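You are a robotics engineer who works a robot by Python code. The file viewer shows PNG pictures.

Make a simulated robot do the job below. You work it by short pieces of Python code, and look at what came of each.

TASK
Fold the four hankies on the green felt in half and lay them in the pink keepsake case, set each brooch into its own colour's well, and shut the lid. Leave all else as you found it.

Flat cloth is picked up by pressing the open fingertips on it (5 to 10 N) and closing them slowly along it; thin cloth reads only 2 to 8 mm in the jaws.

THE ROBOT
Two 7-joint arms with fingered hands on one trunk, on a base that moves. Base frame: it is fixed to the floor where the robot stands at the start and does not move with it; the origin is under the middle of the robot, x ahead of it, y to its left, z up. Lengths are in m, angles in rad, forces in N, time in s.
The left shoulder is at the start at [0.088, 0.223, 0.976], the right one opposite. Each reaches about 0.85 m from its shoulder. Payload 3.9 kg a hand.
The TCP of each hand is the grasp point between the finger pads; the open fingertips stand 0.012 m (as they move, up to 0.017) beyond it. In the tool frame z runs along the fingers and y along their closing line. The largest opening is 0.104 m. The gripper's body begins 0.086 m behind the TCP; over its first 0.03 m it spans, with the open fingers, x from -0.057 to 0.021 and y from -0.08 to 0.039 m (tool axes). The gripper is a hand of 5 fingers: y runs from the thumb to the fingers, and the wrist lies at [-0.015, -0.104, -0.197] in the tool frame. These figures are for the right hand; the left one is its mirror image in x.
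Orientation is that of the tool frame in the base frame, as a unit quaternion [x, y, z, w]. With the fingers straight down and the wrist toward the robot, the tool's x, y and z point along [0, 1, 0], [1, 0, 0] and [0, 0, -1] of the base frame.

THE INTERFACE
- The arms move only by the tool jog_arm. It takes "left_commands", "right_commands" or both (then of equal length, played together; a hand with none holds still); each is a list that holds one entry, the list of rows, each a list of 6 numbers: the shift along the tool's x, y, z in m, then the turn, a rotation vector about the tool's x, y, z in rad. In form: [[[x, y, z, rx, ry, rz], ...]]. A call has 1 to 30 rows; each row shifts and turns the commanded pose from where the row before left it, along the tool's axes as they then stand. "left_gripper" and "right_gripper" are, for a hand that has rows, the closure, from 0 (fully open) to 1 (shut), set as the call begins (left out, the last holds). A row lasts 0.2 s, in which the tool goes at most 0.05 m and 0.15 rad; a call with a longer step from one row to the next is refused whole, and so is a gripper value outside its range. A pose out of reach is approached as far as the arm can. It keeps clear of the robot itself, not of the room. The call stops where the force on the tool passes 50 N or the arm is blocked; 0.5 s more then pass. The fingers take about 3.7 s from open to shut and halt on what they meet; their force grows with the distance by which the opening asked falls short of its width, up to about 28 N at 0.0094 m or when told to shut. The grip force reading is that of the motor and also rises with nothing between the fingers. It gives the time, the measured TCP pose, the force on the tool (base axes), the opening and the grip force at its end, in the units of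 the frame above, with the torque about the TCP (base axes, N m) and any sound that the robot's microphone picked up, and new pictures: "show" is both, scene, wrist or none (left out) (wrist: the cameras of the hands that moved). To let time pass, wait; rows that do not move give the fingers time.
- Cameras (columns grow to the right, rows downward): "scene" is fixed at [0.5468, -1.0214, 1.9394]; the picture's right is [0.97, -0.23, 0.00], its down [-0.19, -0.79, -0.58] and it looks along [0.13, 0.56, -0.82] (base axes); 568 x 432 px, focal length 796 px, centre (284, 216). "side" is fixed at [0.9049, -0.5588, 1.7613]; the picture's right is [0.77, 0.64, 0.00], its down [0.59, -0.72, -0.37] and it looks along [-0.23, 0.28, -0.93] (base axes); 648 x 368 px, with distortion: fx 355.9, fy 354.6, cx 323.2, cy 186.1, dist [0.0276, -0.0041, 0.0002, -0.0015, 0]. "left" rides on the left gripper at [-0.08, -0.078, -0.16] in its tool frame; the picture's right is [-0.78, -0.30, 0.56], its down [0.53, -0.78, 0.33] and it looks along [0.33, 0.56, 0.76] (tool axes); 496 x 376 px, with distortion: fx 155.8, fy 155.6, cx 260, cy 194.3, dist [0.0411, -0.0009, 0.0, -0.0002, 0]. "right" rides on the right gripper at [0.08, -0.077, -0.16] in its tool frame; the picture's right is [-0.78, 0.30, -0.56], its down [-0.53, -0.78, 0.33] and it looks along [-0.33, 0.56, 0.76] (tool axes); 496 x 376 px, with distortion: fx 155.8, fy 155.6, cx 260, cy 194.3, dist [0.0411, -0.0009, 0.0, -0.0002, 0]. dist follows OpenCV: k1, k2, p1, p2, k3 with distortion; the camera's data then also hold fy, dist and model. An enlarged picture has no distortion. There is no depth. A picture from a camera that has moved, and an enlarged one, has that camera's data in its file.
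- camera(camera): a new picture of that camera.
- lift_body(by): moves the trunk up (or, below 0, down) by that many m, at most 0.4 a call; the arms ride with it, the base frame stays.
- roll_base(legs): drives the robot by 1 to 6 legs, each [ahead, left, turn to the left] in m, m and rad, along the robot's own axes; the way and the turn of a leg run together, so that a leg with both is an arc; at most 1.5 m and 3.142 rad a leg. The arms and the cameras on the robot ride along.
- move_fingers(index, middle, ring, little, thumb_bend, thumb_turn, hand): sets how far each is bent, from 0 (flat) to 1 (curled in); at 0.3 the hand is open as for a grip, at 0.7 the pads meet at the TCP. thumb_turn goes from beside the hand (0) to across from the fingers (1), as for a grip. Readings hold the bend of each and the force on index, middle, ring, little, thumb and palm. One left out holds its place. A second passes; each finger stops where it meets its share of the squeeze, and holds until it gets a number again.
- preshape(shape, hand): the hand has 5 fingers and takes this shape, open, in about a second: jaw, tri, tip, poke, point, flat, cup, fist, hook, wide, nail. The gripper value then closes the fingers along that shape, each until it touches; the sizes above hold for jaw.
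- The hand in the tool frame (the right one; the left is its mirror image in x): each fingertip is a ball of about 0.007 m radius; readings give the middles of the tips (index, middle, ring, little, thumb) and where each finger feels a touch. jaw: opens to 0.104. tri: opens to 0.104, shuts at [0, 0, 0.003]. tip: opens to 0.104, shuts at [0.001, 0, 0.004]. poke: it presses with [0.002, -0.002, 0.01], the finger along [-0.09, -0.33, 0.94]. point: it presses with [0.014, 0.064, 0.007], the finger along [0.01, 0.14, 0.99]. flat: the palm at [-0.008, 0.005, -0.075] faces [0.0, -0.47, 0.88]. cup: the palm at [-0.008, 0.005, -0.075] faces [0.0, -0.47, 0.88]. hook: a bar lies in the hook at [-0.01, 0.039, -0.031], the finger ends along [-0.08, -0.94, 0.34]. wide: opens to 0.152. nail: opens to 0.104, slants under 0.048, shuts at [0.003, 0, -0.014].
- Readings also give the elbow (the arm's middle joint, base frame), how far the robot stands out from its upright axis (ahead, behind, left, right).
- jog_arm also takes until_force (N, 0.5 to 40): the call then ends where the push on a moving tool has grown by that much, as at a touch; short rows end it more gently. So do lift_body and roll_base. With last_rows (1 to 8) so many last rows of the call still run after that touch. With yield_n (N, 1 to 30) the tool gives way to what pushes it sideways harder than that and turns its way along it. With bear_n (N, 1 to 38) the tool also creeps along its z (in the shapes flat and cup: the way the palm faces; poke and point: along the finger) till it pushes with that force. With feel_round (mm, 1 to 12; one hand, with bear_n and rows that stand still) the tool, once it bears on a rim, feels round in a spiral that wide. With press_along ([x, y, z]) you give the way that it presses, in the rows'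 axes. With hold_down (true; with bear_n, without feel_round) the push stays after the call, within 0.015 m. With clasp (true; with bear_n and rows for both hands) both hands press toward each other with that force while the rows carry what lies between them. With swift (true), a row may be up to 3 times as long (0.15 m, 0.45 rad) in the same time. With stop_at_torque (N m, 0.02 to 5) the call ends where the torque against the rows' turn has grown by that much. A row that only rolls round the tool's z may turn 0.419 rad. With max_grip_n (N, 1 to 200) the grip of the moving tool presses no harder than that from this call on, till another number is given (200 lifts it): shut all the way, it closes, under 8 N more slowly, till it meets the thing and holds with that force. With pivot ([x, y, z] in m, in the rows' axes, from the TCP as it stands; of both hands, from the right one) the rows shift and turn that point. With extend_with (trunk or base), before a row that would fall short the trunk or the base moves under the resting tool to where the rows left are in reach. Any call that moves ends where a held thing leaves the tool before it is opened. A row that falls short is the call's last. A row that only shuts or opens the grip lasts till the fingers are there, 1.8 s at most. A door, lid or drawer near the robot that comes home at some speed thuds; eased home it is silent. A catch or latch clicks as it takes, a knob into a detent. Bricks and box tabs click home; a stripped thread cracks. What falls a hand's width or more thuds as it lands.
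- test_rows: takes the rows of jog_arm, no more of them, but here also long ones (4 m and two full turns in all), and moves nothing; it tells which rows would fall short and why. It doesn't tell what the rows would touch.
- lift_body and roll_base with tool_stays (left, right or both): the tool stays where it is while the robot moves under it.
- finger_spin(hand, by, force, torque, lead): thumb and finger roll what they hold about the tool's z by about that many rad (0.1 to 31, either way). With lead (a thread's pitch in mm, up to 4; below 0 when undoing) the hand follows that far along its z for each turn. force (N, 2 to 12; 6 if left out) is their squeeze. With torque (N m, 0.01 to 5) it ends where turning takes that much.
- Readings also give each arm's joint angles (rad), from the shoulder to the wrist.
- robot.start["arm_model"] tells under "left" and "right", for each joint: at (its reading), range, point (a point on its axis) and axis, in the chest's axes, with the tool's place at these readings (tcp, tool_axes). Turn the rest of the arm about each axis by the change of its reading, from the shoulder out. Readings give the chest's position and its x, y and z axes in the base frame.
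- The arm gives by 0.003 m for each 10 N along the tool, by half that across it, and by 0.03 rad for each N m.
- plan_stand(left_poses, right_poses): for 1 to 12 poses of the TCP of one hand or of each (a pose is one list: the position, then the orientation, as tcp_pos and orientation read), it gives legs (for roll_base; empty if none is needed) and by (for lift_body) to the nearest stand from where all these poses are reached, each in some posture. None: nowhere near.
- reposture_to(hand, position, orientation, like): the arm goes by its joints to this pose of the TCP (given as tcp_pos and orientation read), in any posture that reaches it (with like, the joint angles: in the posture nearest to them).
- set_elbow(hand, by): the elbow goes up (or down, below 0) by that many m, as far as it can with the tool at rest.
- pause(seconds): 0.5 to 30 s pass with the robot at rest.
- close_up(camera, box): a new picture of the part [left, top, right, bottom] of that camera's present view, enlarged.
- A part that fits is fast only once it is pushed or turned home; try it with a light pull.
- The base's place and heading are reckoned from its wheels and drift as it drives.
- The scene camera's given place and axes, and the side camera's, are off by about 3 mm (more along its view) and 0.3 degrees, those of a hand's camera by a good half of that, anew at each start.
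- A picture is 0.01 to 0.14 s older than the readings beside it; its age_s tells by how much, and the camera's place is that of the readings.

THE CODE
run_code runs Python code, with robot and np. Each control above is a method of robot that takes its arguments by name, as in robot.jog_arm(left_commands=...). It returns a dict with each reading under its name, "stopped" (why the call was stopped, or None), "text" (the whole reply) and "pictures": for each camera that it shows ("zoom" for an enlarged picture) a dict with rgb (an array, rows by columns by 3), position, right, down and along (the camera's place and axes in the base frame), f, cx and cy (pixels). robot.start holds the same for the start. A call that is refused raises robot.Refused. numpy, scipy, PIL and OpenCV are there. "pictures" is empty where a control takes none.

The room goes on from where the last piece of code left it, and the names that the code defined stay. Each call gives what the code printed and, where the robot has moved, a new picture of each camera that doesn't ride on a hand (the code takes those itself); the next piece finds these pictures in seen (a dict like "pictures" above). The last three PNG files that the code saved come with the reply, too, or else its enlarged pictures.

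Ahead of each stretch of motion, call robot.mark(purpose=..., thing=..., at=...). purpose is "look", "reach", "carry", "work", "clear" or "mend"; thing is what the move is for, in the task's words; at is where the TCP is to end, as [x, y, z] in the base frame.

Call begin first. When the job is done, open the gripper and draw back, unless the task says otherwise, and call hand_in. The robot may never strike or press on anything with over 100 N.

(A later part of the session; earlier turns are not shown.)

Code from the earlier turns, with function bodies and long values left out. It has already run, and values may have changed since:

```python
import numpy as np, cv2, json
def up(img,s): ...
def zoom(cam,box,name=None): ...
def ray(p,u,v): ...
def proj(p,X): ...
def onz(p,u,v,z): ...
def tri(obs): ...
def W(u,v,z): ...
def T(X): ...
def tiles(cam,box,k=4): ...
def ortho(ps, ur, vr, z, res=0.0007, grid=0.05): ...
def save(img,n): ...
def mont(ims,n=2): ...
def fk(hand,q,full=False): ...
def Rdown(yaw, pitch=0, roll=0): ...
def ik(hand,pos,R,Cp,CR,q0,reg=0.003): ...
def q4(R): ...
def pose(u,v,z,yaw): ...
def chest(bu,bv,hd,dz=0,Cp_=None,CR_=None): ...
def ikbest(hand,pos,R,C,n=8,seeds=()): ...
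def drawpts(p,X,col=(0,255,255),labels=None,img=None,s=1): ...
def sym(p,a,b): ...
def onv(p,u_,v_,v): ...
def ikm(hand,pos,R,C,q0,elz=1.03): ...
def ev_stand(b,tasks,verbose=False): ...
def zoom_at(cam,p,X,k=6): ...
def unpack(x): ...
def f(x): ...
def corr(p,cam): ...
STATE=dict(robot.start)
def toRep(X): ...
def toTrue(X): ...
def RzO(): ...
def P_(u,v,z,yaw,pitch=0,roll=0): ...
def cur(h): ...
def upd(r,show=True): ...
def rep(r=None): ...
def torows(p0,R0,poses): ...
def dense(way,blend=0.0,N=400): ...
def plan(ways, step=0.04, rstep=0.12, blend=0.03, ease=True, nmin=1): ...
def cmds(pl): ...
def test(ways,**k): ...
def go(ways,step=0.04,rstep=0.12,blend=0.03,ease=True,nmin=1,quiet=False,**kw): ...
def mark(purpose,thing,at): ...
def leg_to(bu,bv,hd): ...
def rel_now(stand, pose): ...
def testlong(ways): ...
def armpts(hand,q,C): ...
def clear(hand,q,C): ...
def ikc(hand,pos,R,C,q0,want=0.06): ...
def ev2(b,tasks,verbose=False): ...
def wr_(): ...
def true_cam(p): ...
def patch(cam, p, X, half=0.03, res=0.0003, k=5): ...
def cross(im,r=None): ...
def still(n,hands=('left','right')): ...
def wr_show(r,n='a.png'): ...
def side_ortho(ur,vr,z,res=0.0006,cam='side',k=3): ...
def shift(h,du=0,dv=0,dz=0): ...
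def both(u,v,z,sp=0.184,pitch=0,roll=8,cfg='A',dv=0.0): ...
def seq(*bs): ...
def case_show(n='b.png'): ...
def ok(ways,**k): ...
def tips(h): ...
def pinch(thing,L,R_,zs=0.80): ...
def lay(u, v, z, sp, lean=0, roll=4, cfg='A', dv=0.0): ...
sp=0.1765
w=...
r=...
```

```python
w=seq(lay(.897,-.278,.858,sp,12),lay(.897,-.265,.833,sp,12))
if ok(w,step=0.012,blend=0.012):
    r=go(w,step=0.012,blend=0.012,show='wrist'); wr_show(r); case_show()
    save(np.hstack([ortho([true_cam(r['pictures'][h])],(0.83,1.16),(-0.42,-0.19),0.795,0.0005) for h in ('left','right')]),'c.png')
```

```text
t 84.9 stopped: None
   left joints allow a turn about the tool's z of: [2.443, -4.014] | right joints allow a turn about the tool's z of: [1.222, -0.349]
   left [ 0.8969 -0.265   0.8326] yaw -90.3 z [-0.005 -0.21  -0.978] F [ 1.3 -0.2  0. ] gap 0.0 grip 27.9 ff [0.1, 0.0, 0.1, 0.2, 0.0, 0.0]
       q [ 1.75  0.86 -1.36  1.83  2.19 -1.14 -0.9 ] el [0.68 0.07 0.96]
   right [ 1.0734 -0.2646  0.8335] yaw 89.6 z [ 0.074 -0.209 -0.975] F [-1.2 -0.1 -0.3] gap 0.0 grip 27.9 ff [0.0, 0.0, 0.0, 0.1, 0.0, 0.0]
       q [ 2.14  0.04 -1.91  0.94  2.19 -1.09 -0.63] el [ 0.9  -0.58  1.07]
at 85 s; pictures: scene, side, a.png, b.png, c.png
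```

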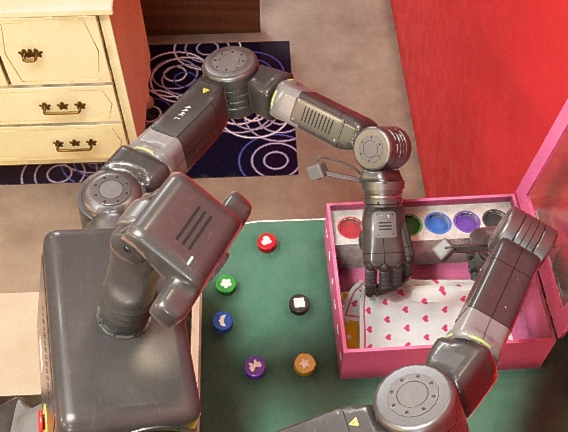

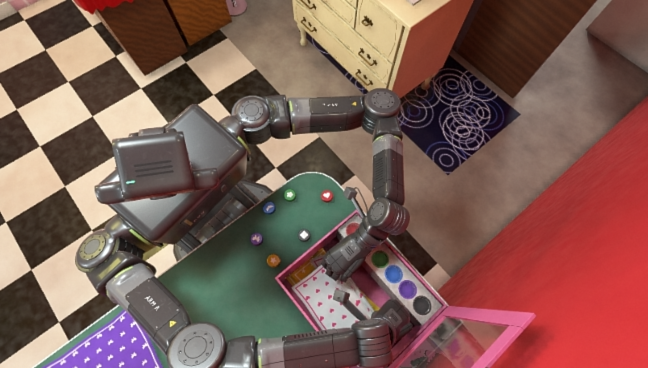

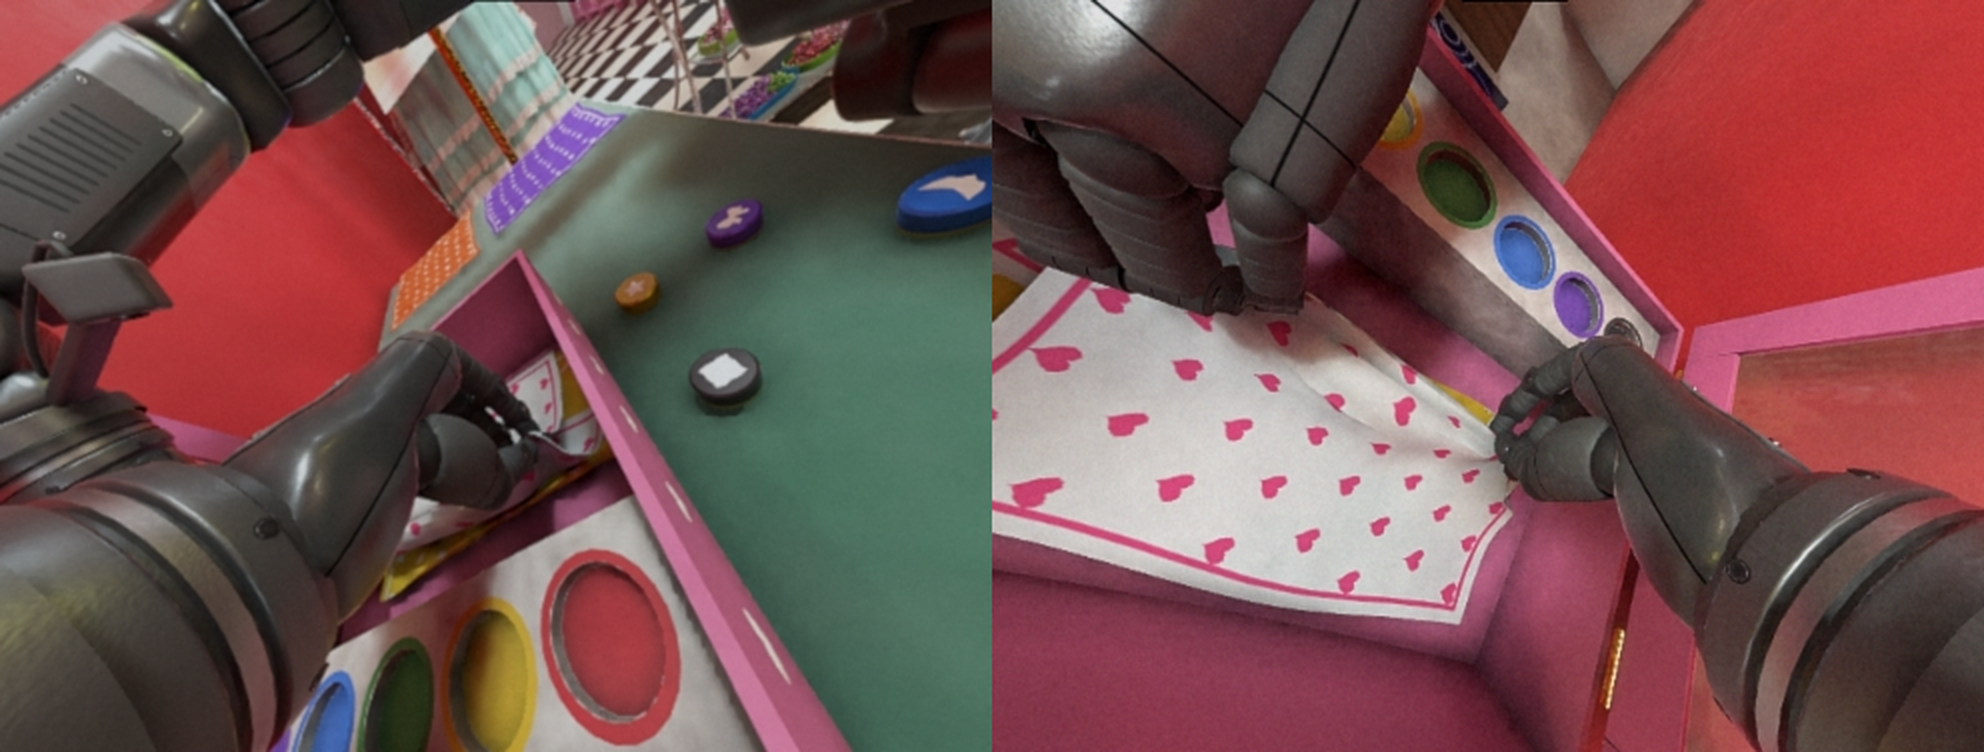

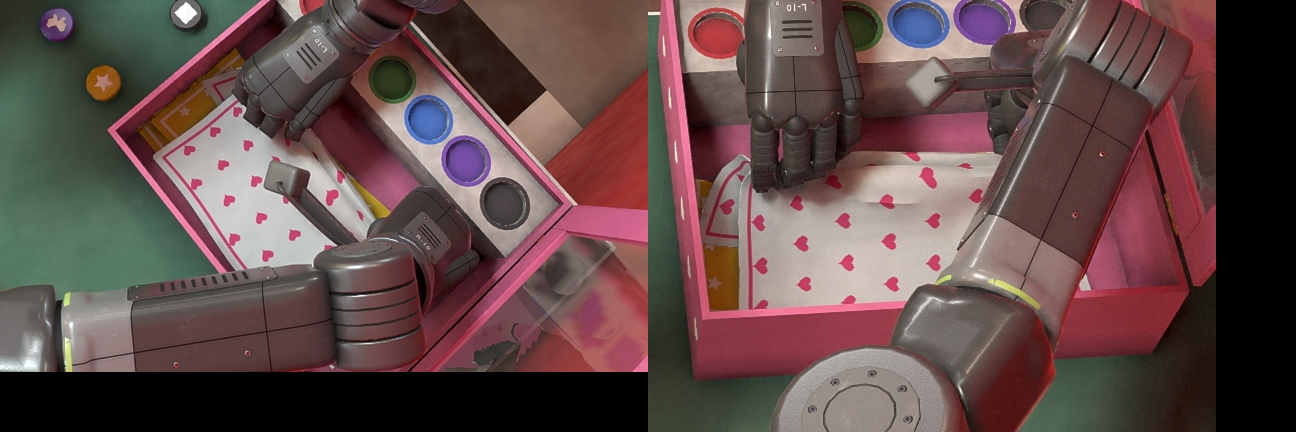

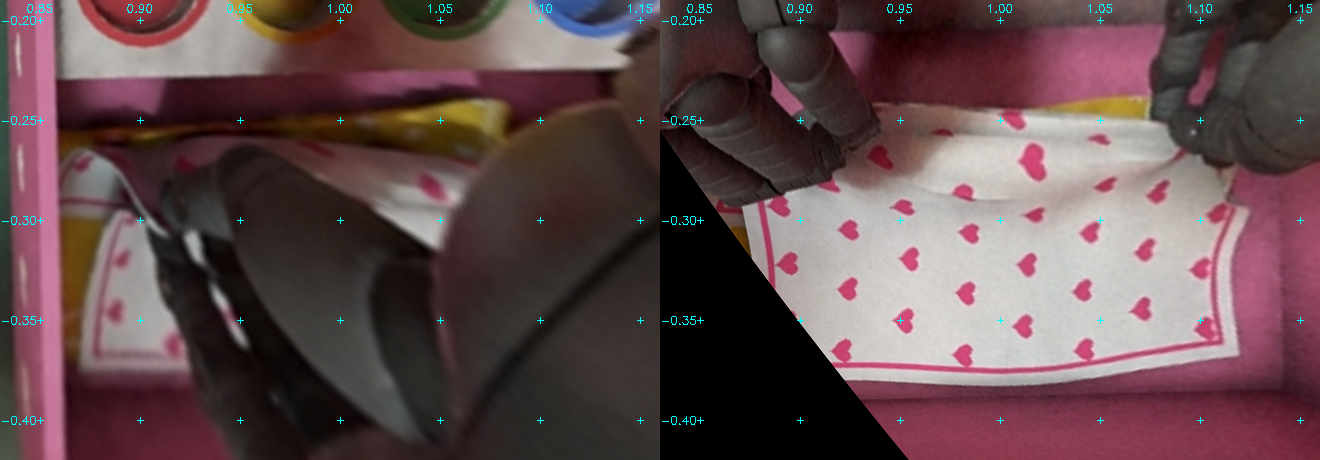

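```python
zs=[zoom('left',[240,165,330,245]),zoom('left',[175,235,275,310]),zoom('scene',[338,270,433,342]),zoom('right',[200,190,290,260]),zoom('right',[0,90,110,175]),zoom('side',[300,245,380,295])]
save(mont([z['rgb'] for z in zs],3),'a.png')
```

```text
at 85 s; pictures: a.png
```

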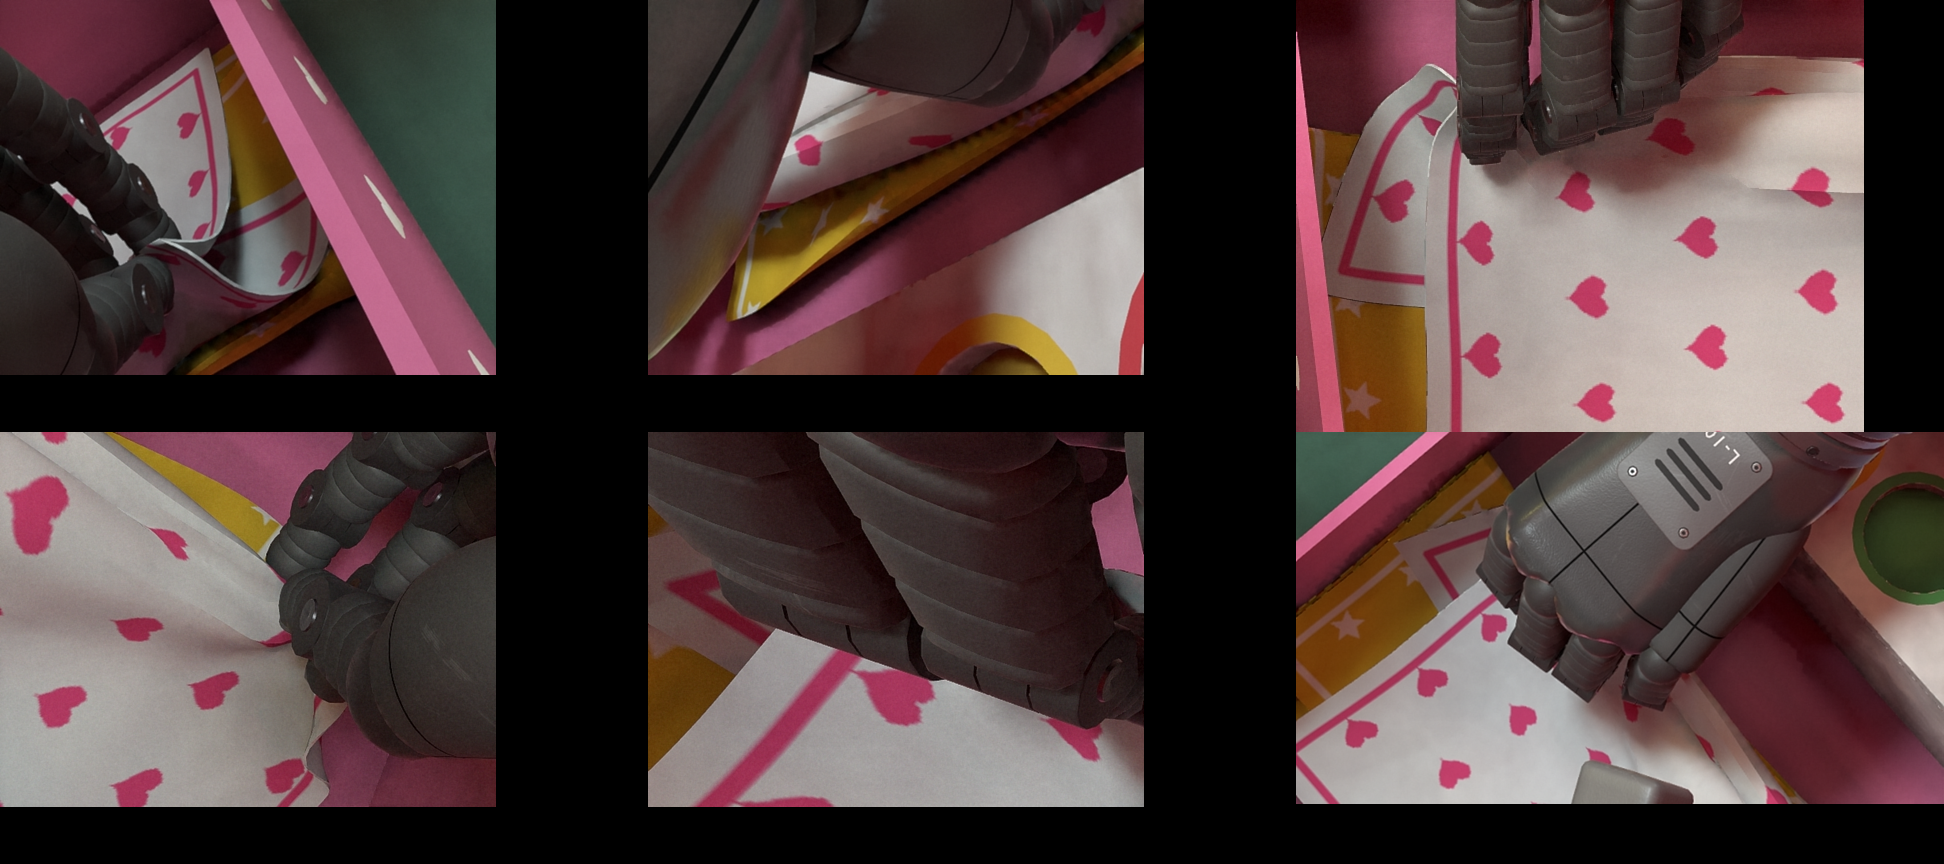

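```python
mark('mend','white hanky',W(1.073,-.358,.915))
w=seq(lay(.897,-.30,.875,sp,12),lay(.897,-.358,.915,sp,12))
if ok(w,step=0.015,blend=0.015):
    r=go(w,step=0.015,blend=0.015,show='wrist'); wr_show(r); case_show()
    zs=[zoom('left',[230,160,340,260]),zoom('left',[175,225,285,310]),zoom('scene',[338,290,433,362])]
    save(mont([z['rgb'] for z in zs],3),'c.png')
```

```text
t 87.8 stopped: None
   left joints allow a turn about the tool's z of: [2.443, -3.84] | right joints allow a turn about the tool's z of: [1.92, -0.698]
   left [ 0.8973 -0.3588  0.915 ] yaw -89.9 z [-0.002 -0.21  -0.978] F [ 1.5  0.4 -0.3] gap 0.0 grip 28.3 ff [0.0, 0.0, 0.0, 0.0, 0.1, 0.0]
       q [ 1.96  0.64 -1.36  1.82  2.2  -1.09 -0.61] el [0.74 0.02 1.01]
   right [ 1.0738 -0.3585  0.9145] yaw 90.4 z [ 0.065 -0.209 -0.976] F [-1.2  0.2 -0.4] gap 0.0 grip 28.0 ff [0.1, 0.0, 0.0, 0.0, 0.1, 0.1]
       q [ 2.31  0.28 -1.9   1.12  2.26 -1.22 -0.67] el [ 0.89 -0.66  1.11]
at 88 s; pictures: scene, side, a.png, b.png, c.png
```

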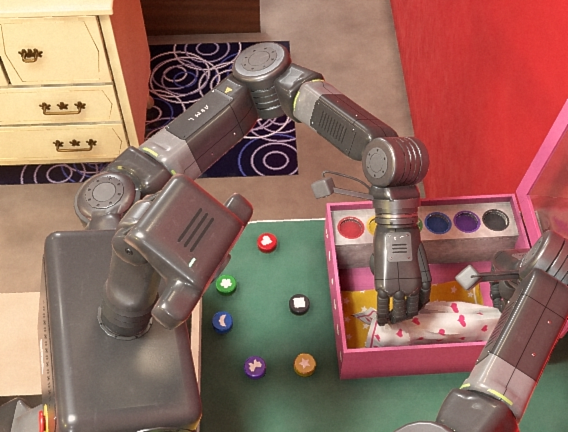

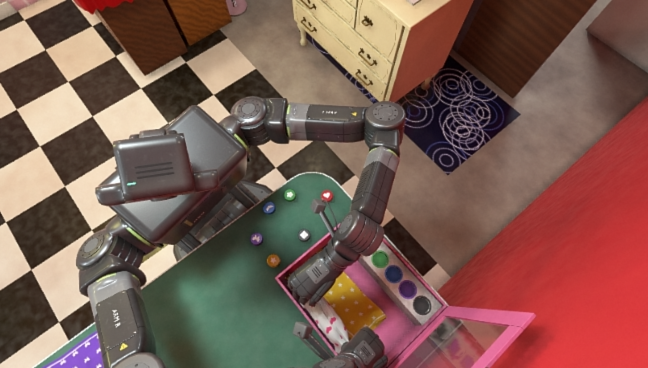

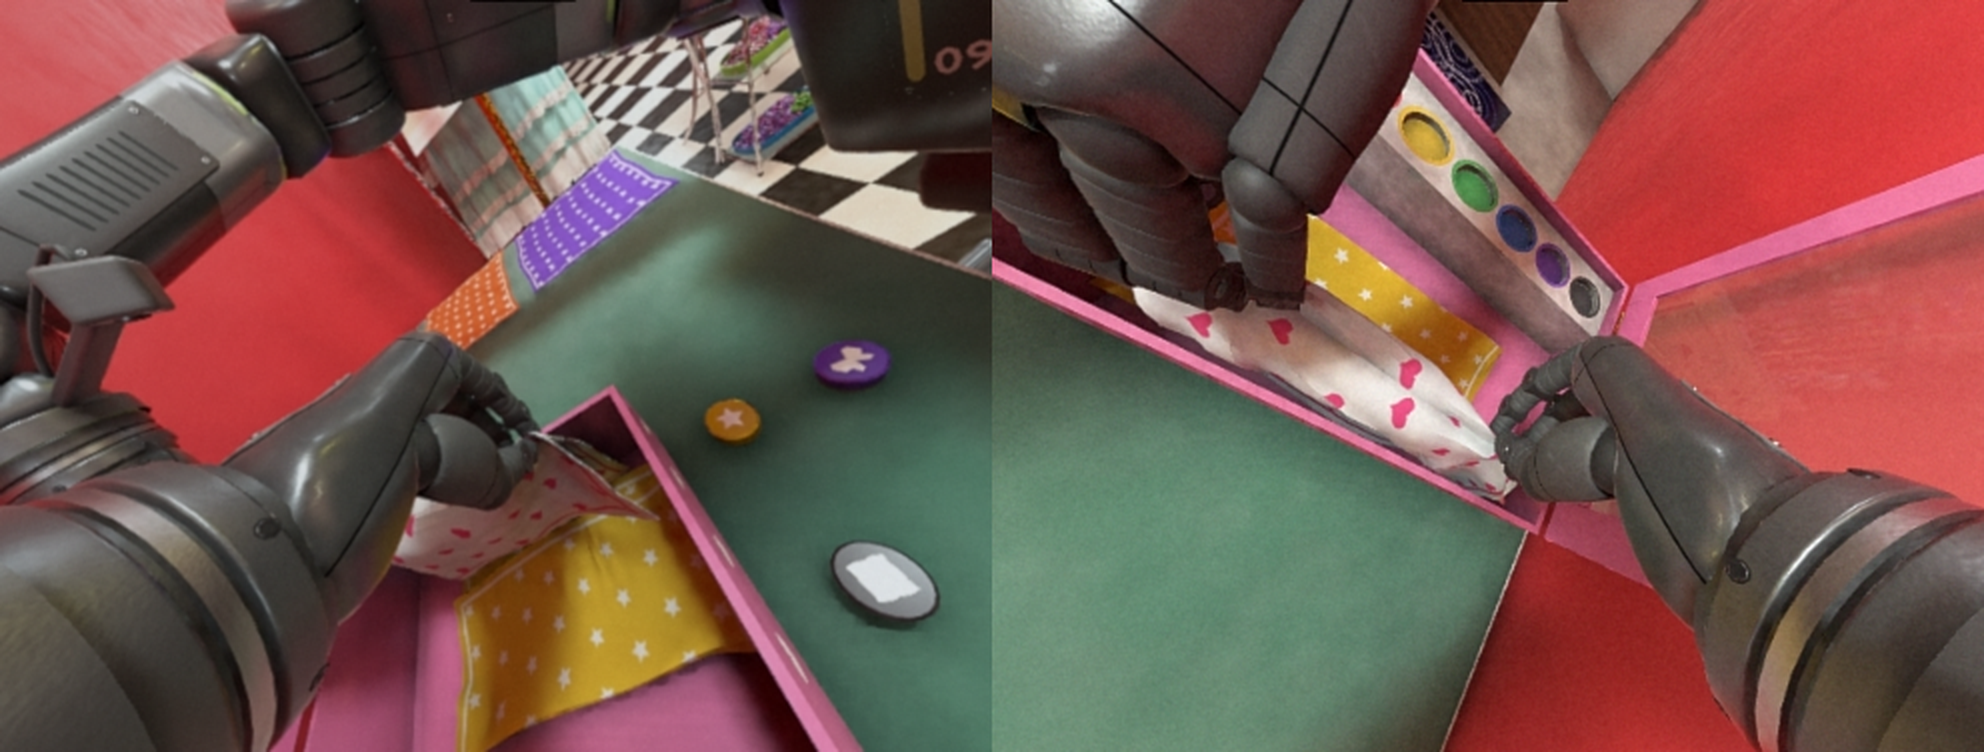

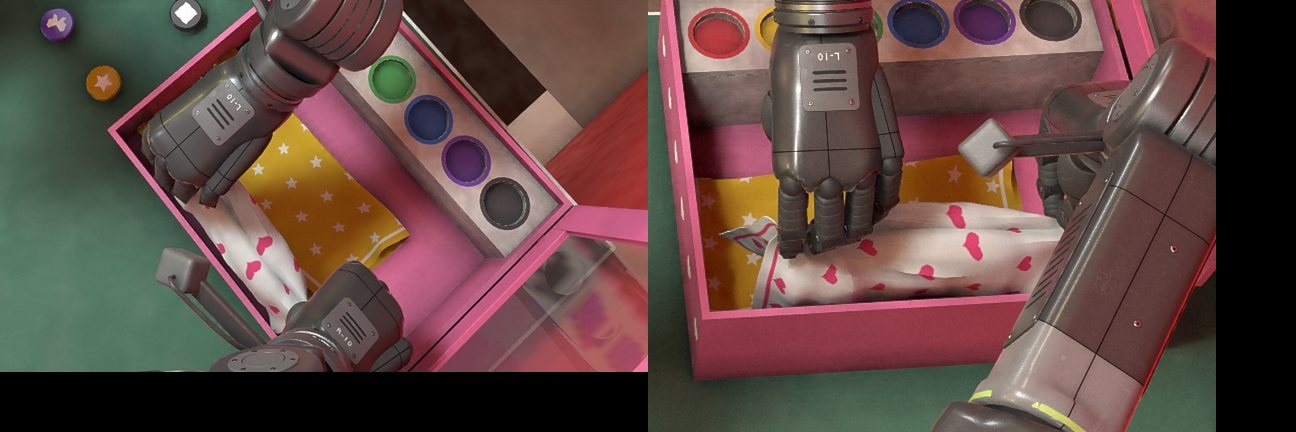

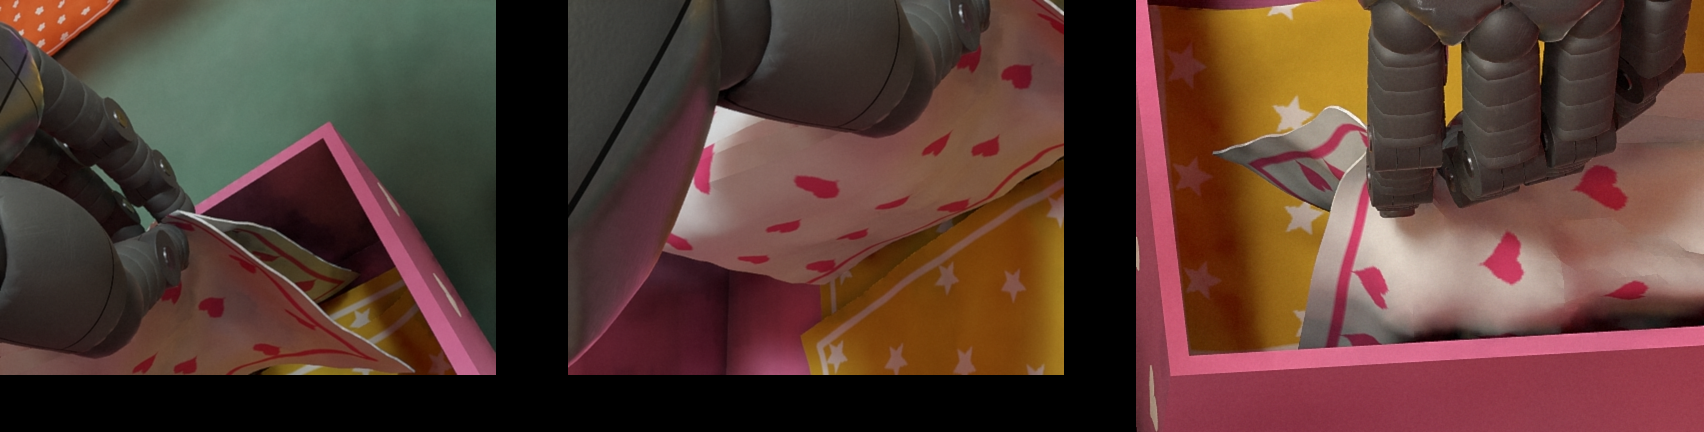

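```python
l0,l1,c2=true_cam(zs[0]),true_cam(zs[1]),corr(zs[2],'scene')
X,e=tri([(l0,413,371),(c2,1213-1136,153)]); print(T(X),e)
for uv in [(1040-568,172),(940-568,222),(835-568,280),(790-568,284),(668-568,252)]:
    print([onv(l1,*uv,v).round(3) for v in (-0.345,-0.36,-0.375)])
```

```text
[ 0.8597 -0.3198  0.8352] [0.0, 0.0]
[array([ 0.934, -0.345,  0.825]), array([ 0.952, -0.36 ,  0.789]), array([ 0.971, -0.375,  0.752])]
[array([ 0.982, -0.345,  0.823]), array([ 1.008, -0.36 ,  0.786]), array([ 1.034, -0.375,  0.749])]
[array([ 1.044, -0.345,  0.815]), array([ 1.08 , -0.36 ,  0.776]), array([ 1.117, -0.375,  0.738])]
[array([ 1.055, -0.345,  0.83 ]), array([ 1.092, -0.36 ,  0.794]), array([ 1.13 , -0.375,  0.758])]
[array([ 1.045, -0.345,  0.896]), array([ 1.081, -0.36 ,  0.87 ]), array([ 1.117, -0.375,  0.845])]
at 88 s; pictures: none, as the robot has not moved
```

```python
mark('carry','white hanky',W(1.073,-.256,.84))
w=seq(lay(.899,-.36,.885,sp,12),lay(.899,-.335,.862,sp,12),lay(.899,-.29,.845,sp,12),lay(.899,-.256,.841,sp,12))
if ok(w,step=0.011,blend=0.01):
    r=go(w,step=0.011,blend=0.01,show='wrist'); wr_show(r); case_show()
    zs=[zoom('left',[235,160,335,250]),zoom('left',[175,225,285,310]),zoom('scene',[338,270,433,342])]
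    save(mont([z['rgb'] for z in zs],3),'c.png')
```

```text
t 91.9 stopped: None
   left joints allow a turn about the tool's z of: [2.443, -4.014] | right joints allow a turn about the tool's z of: [1.047, -0.349]
   left [ 0.899  -0.2551  0.8414] yaw -90.0 z [ 0.006 -0.211 -0.977] F [ 2.1  0.  -0.1] gap 0.0 grip 27.6 ff [0.1, 0.1, 0.0, 0.0, 0.0, 0.0]
       q [ 1.77  0.88 -1.35  1.83  2.21 -1.16 -0.91] el [0.68 0.07 0.96]
   right [ 1.0761 -0.2556  0.8413] yaw 89.8 z [ 0.072 -0.205 -0.976] F [-1.8  0.2  0. ] gap 0.0 grip 27.9 ff [0.0, 0.1, 0.0, 0.0, 0.0, 0.1]
       q [ 2.14 -0.   -1.91  0.87  2.22 -1.11 -0.65] el [ 0.89 -0.56  1.07]
at 92 s; pictures: scene, side, a.png, b.png, c.png
```

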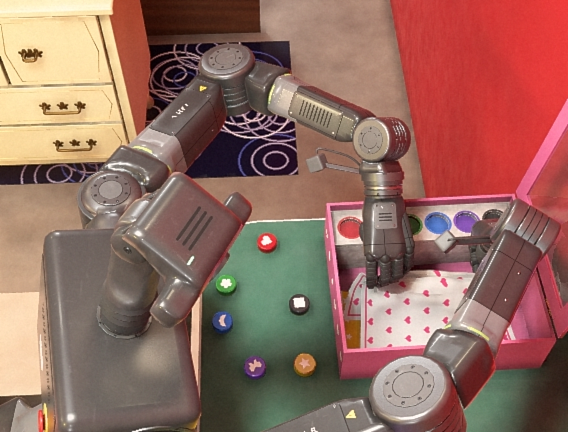

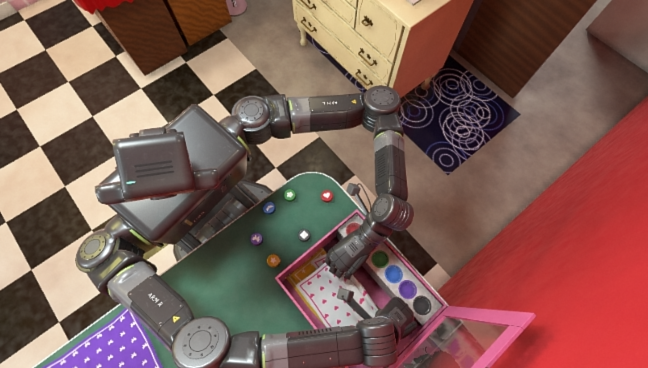

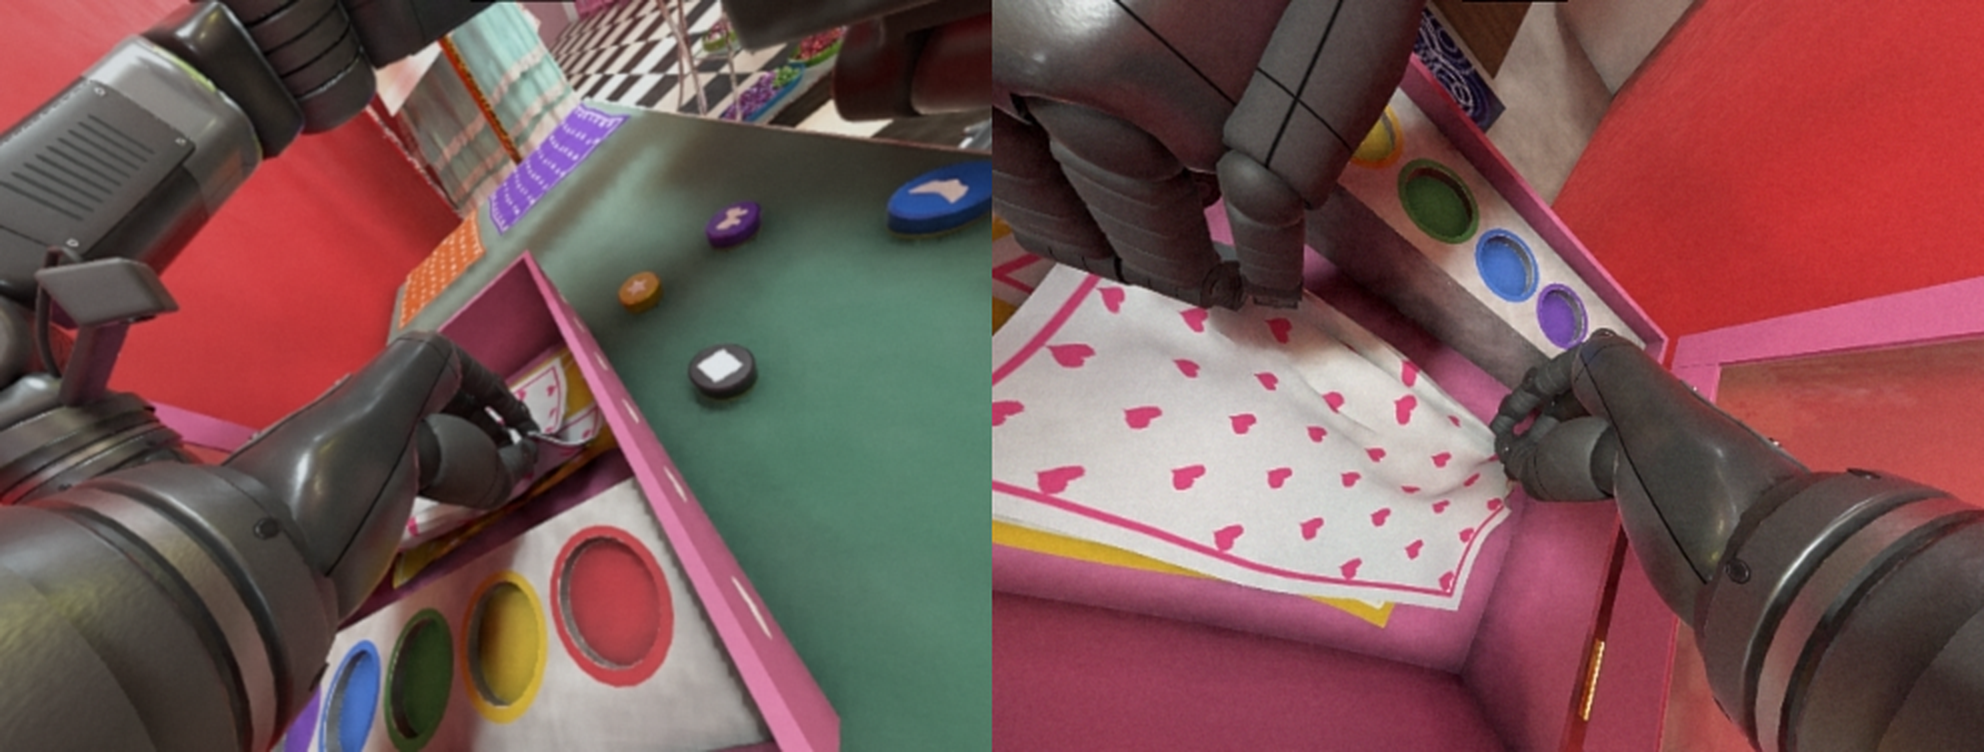

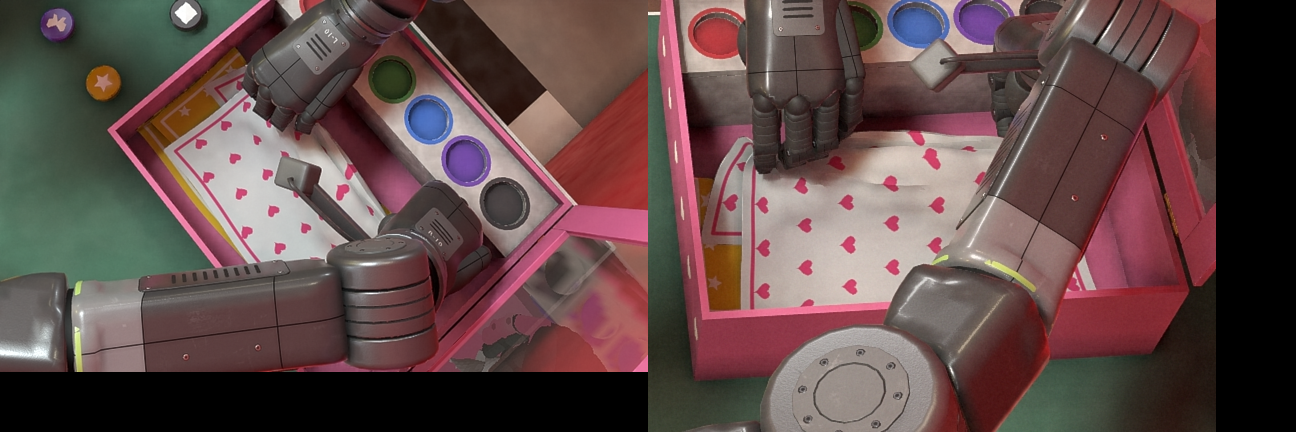

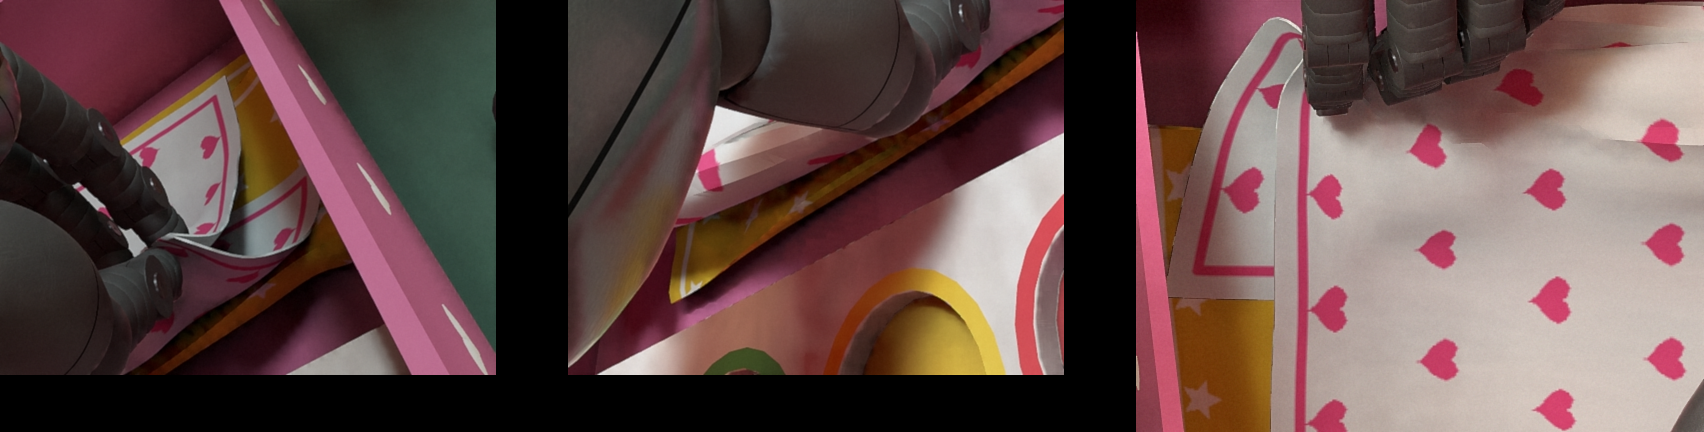

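```python
z0=zoom('left',[252,168,322,236]); z1=zoom('scene',[330,270,410,345]); z2=zoom('side',[295,252,355,300])
up(mont([z0['rgb'],z1['rgb'],z2['rgb']],2),2).save('a.png')
```

```text
at 92 s; pictures: none, as the robot has not moved
```

```python
M=mont([z0['rgb'],z1['rgb'],z2['rgb']],2); print(M.shape)
up(M,2).save('m1.png')
```

```text
(864, 1296, 3)
at 92 s; pictures: none, as the robot has not moved
```

```python
up(z0['rgb'],2).save('a.png'); up(z1['rgb'],2).save('b.png'); up(z2['rgb'],2).save('c.png')
```

```text
at 92 s; pictures: a.png, b.png, c.png
```

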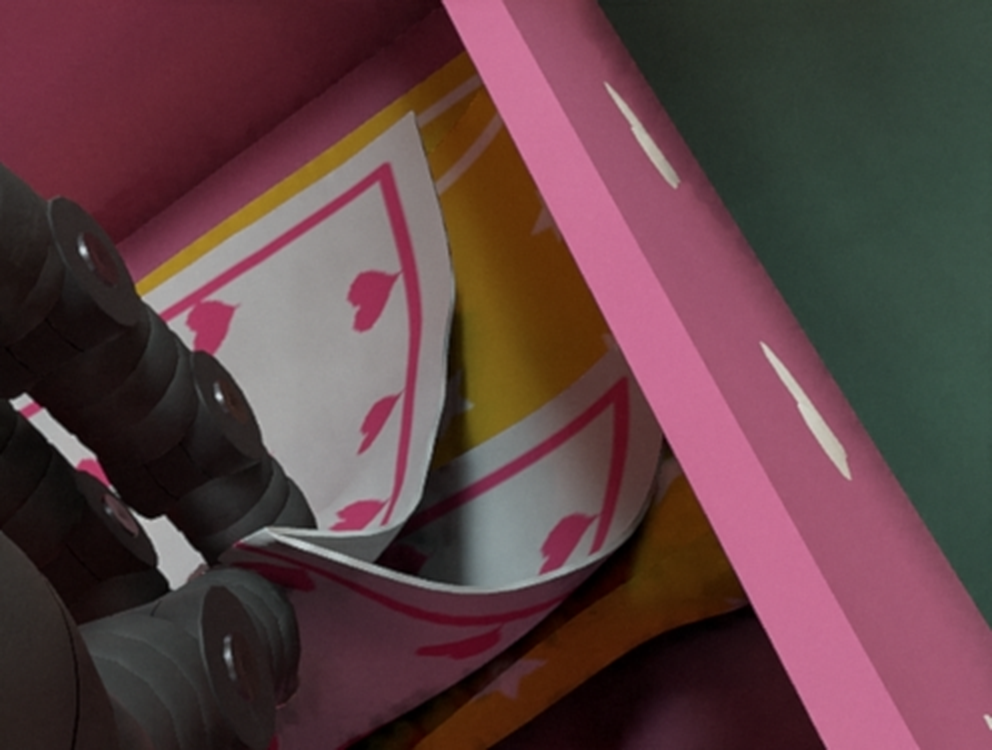

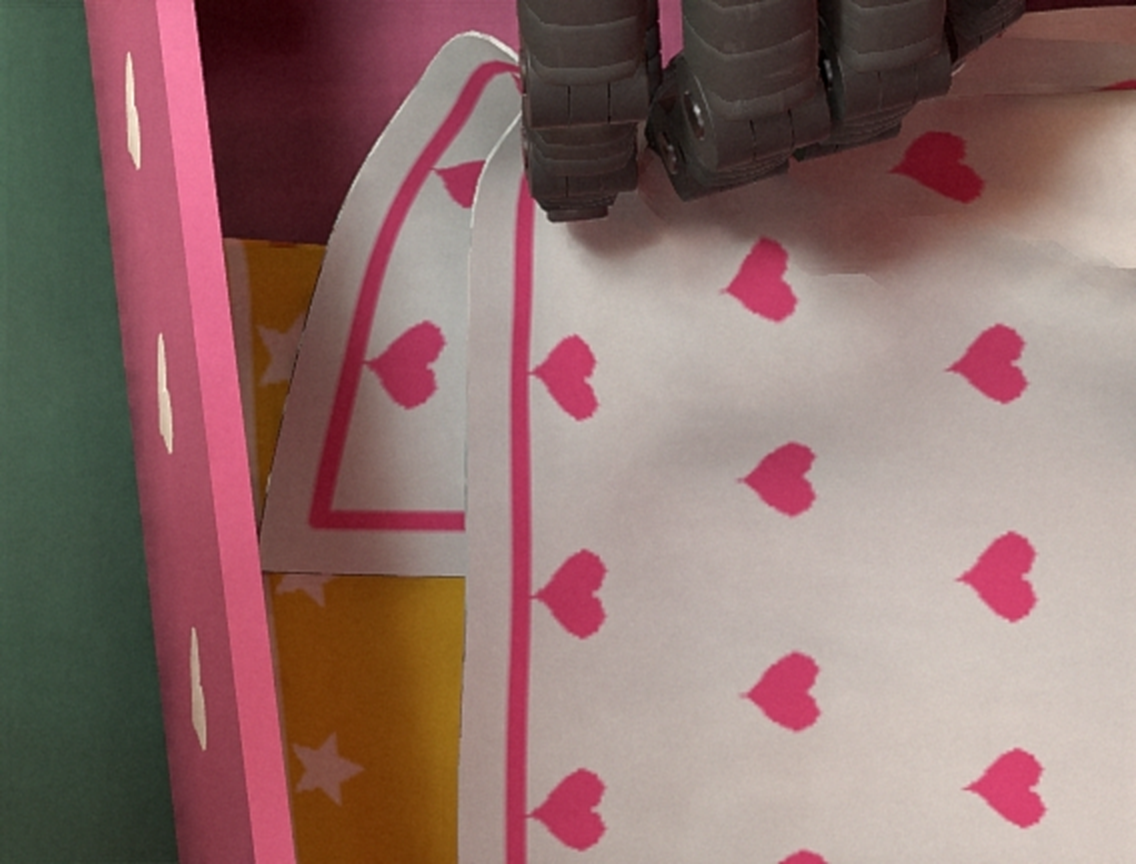

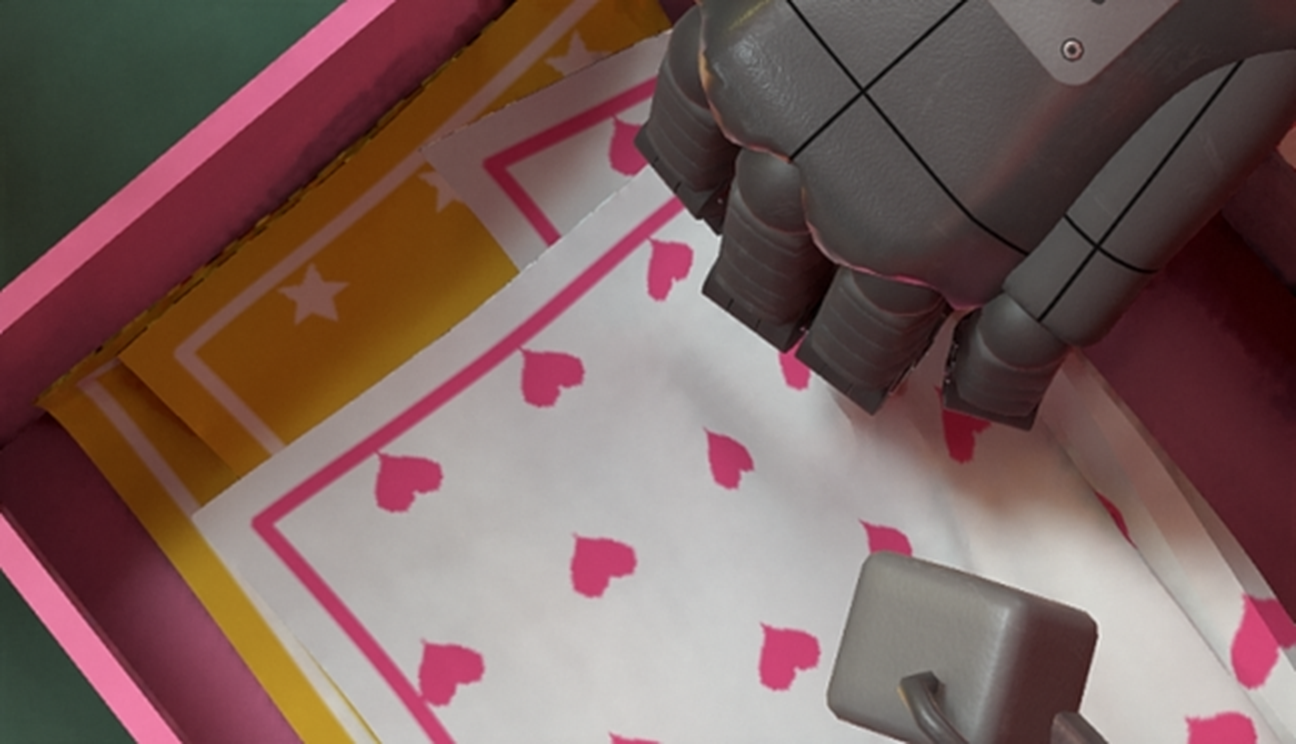

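```python
L0,C1,S2_=true_cam(z0),corr(z1,'scene'),corr(z2,'side')
for n,o in {'low border corner':[(L0,624,378),(C1,314,526),(S2_,488,163)],'low h1 tip':[(L0,598,518),(C1,368,366),(S2_,615,120)],'low h2 tip':[(L0,502,628),(C1,434,171)],
  'up corner':[(L0,412,113),(S2_,193,517)],'up h1':[(L0,400,272),(C1,528,815),(S2_,378,453)],'up h2':[(L0,402,393),(C1,533,596),(S2_,523,348)],'up h3':[(L0,388,502),(C1,531,373),(S2_,650,238)]}.items():
    X,e=tri([(p,a/2,b/2) for p,a,b in o]); print(n,T(X),e)
o,dd=ray(L0,268/2,532/2); oT,dT=T(o),T(dd)
print('ridge top ray',[(oT+dT*(z-oT[2])/dT[2]).round(3) for z in (0.84,0.85,0.86,0.87)])
print(tips('left'))
```

```text
low border corner [ 0.8601 -0.296   0.7901] [0.4, 0.3, 0.3]
low h1 tip [ 0.8694 -0.2744  0.7961] [0.1, 0.2, 0.2]
low h2 tip [ 0.8794 -0.2542  0.8157] [0.1, 0.1]
up corner [ 0.8742 -0.3719  0.7868] [0.1, 0.1]
up h1 [ 0.8861 -0.3408  0.7872] [0.1, 0.1, 0.1]
up h2 [ 0.8893 -0.3111  0.7954] [0.3, 0.1, 0.2]
up h3 [ 0.8905 -0.2838  0.8096] [0.5, 0.0, 0.5]
ridge top ray [array([ 0.893, -0.265,  0.84 ]), array([ 0.888, -0.256,  0.85 ]), array([ 0.883, -0.248,  0.86 ]), array([ 0.877, -0.24 ,  0.87 ])]
[[ 0.895  -0.2641  0.8388]
 [ 0.9122 -0.2558  0.8376]
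 [ 0.9269 -0.2544  0.8416]
 [ 0.9418 -0.2548  0.8536]
 [ 0.9007 -0.2526  0.8404]]
at 92 s; pictures: none, as the robot has not moved
```

```python
mark('mend','white hanky',W(1.074,-.34,.845))
w=seq(lay(.899,-.315,.90,sp,12),lay(.899,-.37,1.005,sp,10),lay(.899,-.465,1.01,sp,10),lay(.899,-.465,.93,sp,12))
if ok(w,step=0.028,blend=0.025):
    go(w,step=0.028,blend=0.025,quiet=True)
    w=seq(lay(.899,-.38,.908,sp,12),lay(.899,-.353,.875,sp,12),lay(.899,-.338,.843,sp,12))
    if ok(w,step=0.014,blend=0.008):
        r=go(w,step=0.014,blend=0.008,show='wrist'); wr_show(r); case_show()
        zs=[zoom('left',[235,160,335,250]),zoom('left',[175,225,285,310]),zoom('scene',[338,300,433,372])]
        save(mont([z['rgb'] for z in zs],3),'c.png')
```

```text
t 98.5 stopped: None
   left joints allow a turn about the tool's z of: [2.618, -4.014] | right joints allow a turn about the tool's z of: [1.745, -0.698]
   left [ 0.8989 -0.3374  0.8428] yaw -90.1 z [-0.004 -0.21  -0.978] F [ 1.2  0.2 -0.1] gap 0.0 grip 28.1 ff [0.0, 0.0, 0.1, 0.0, 0.1, 0.0]
       q [ 1.83  0.71 -1.42  1.86  2.13 -1.02 -0.73] el [0.72 0.04 0.98]
   right [ 1.0753 -0.3368  0.8428] yaw 89.9 z [ 0.066 -0.211 -0.975] F [-1.5  0.1 -0.2] gap 0.0 grip 28.4 ff [0.0, 0.0, 0.1, 0.0, 0.0, 0.0]
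       q [ 2.2   0.25 -1.92  1.16  2.18 -1.08 -0.64] el [ 0.9  -0.65  1.08]
at 99 s; pictures: scene, side, a.png, b.png, c.png
```

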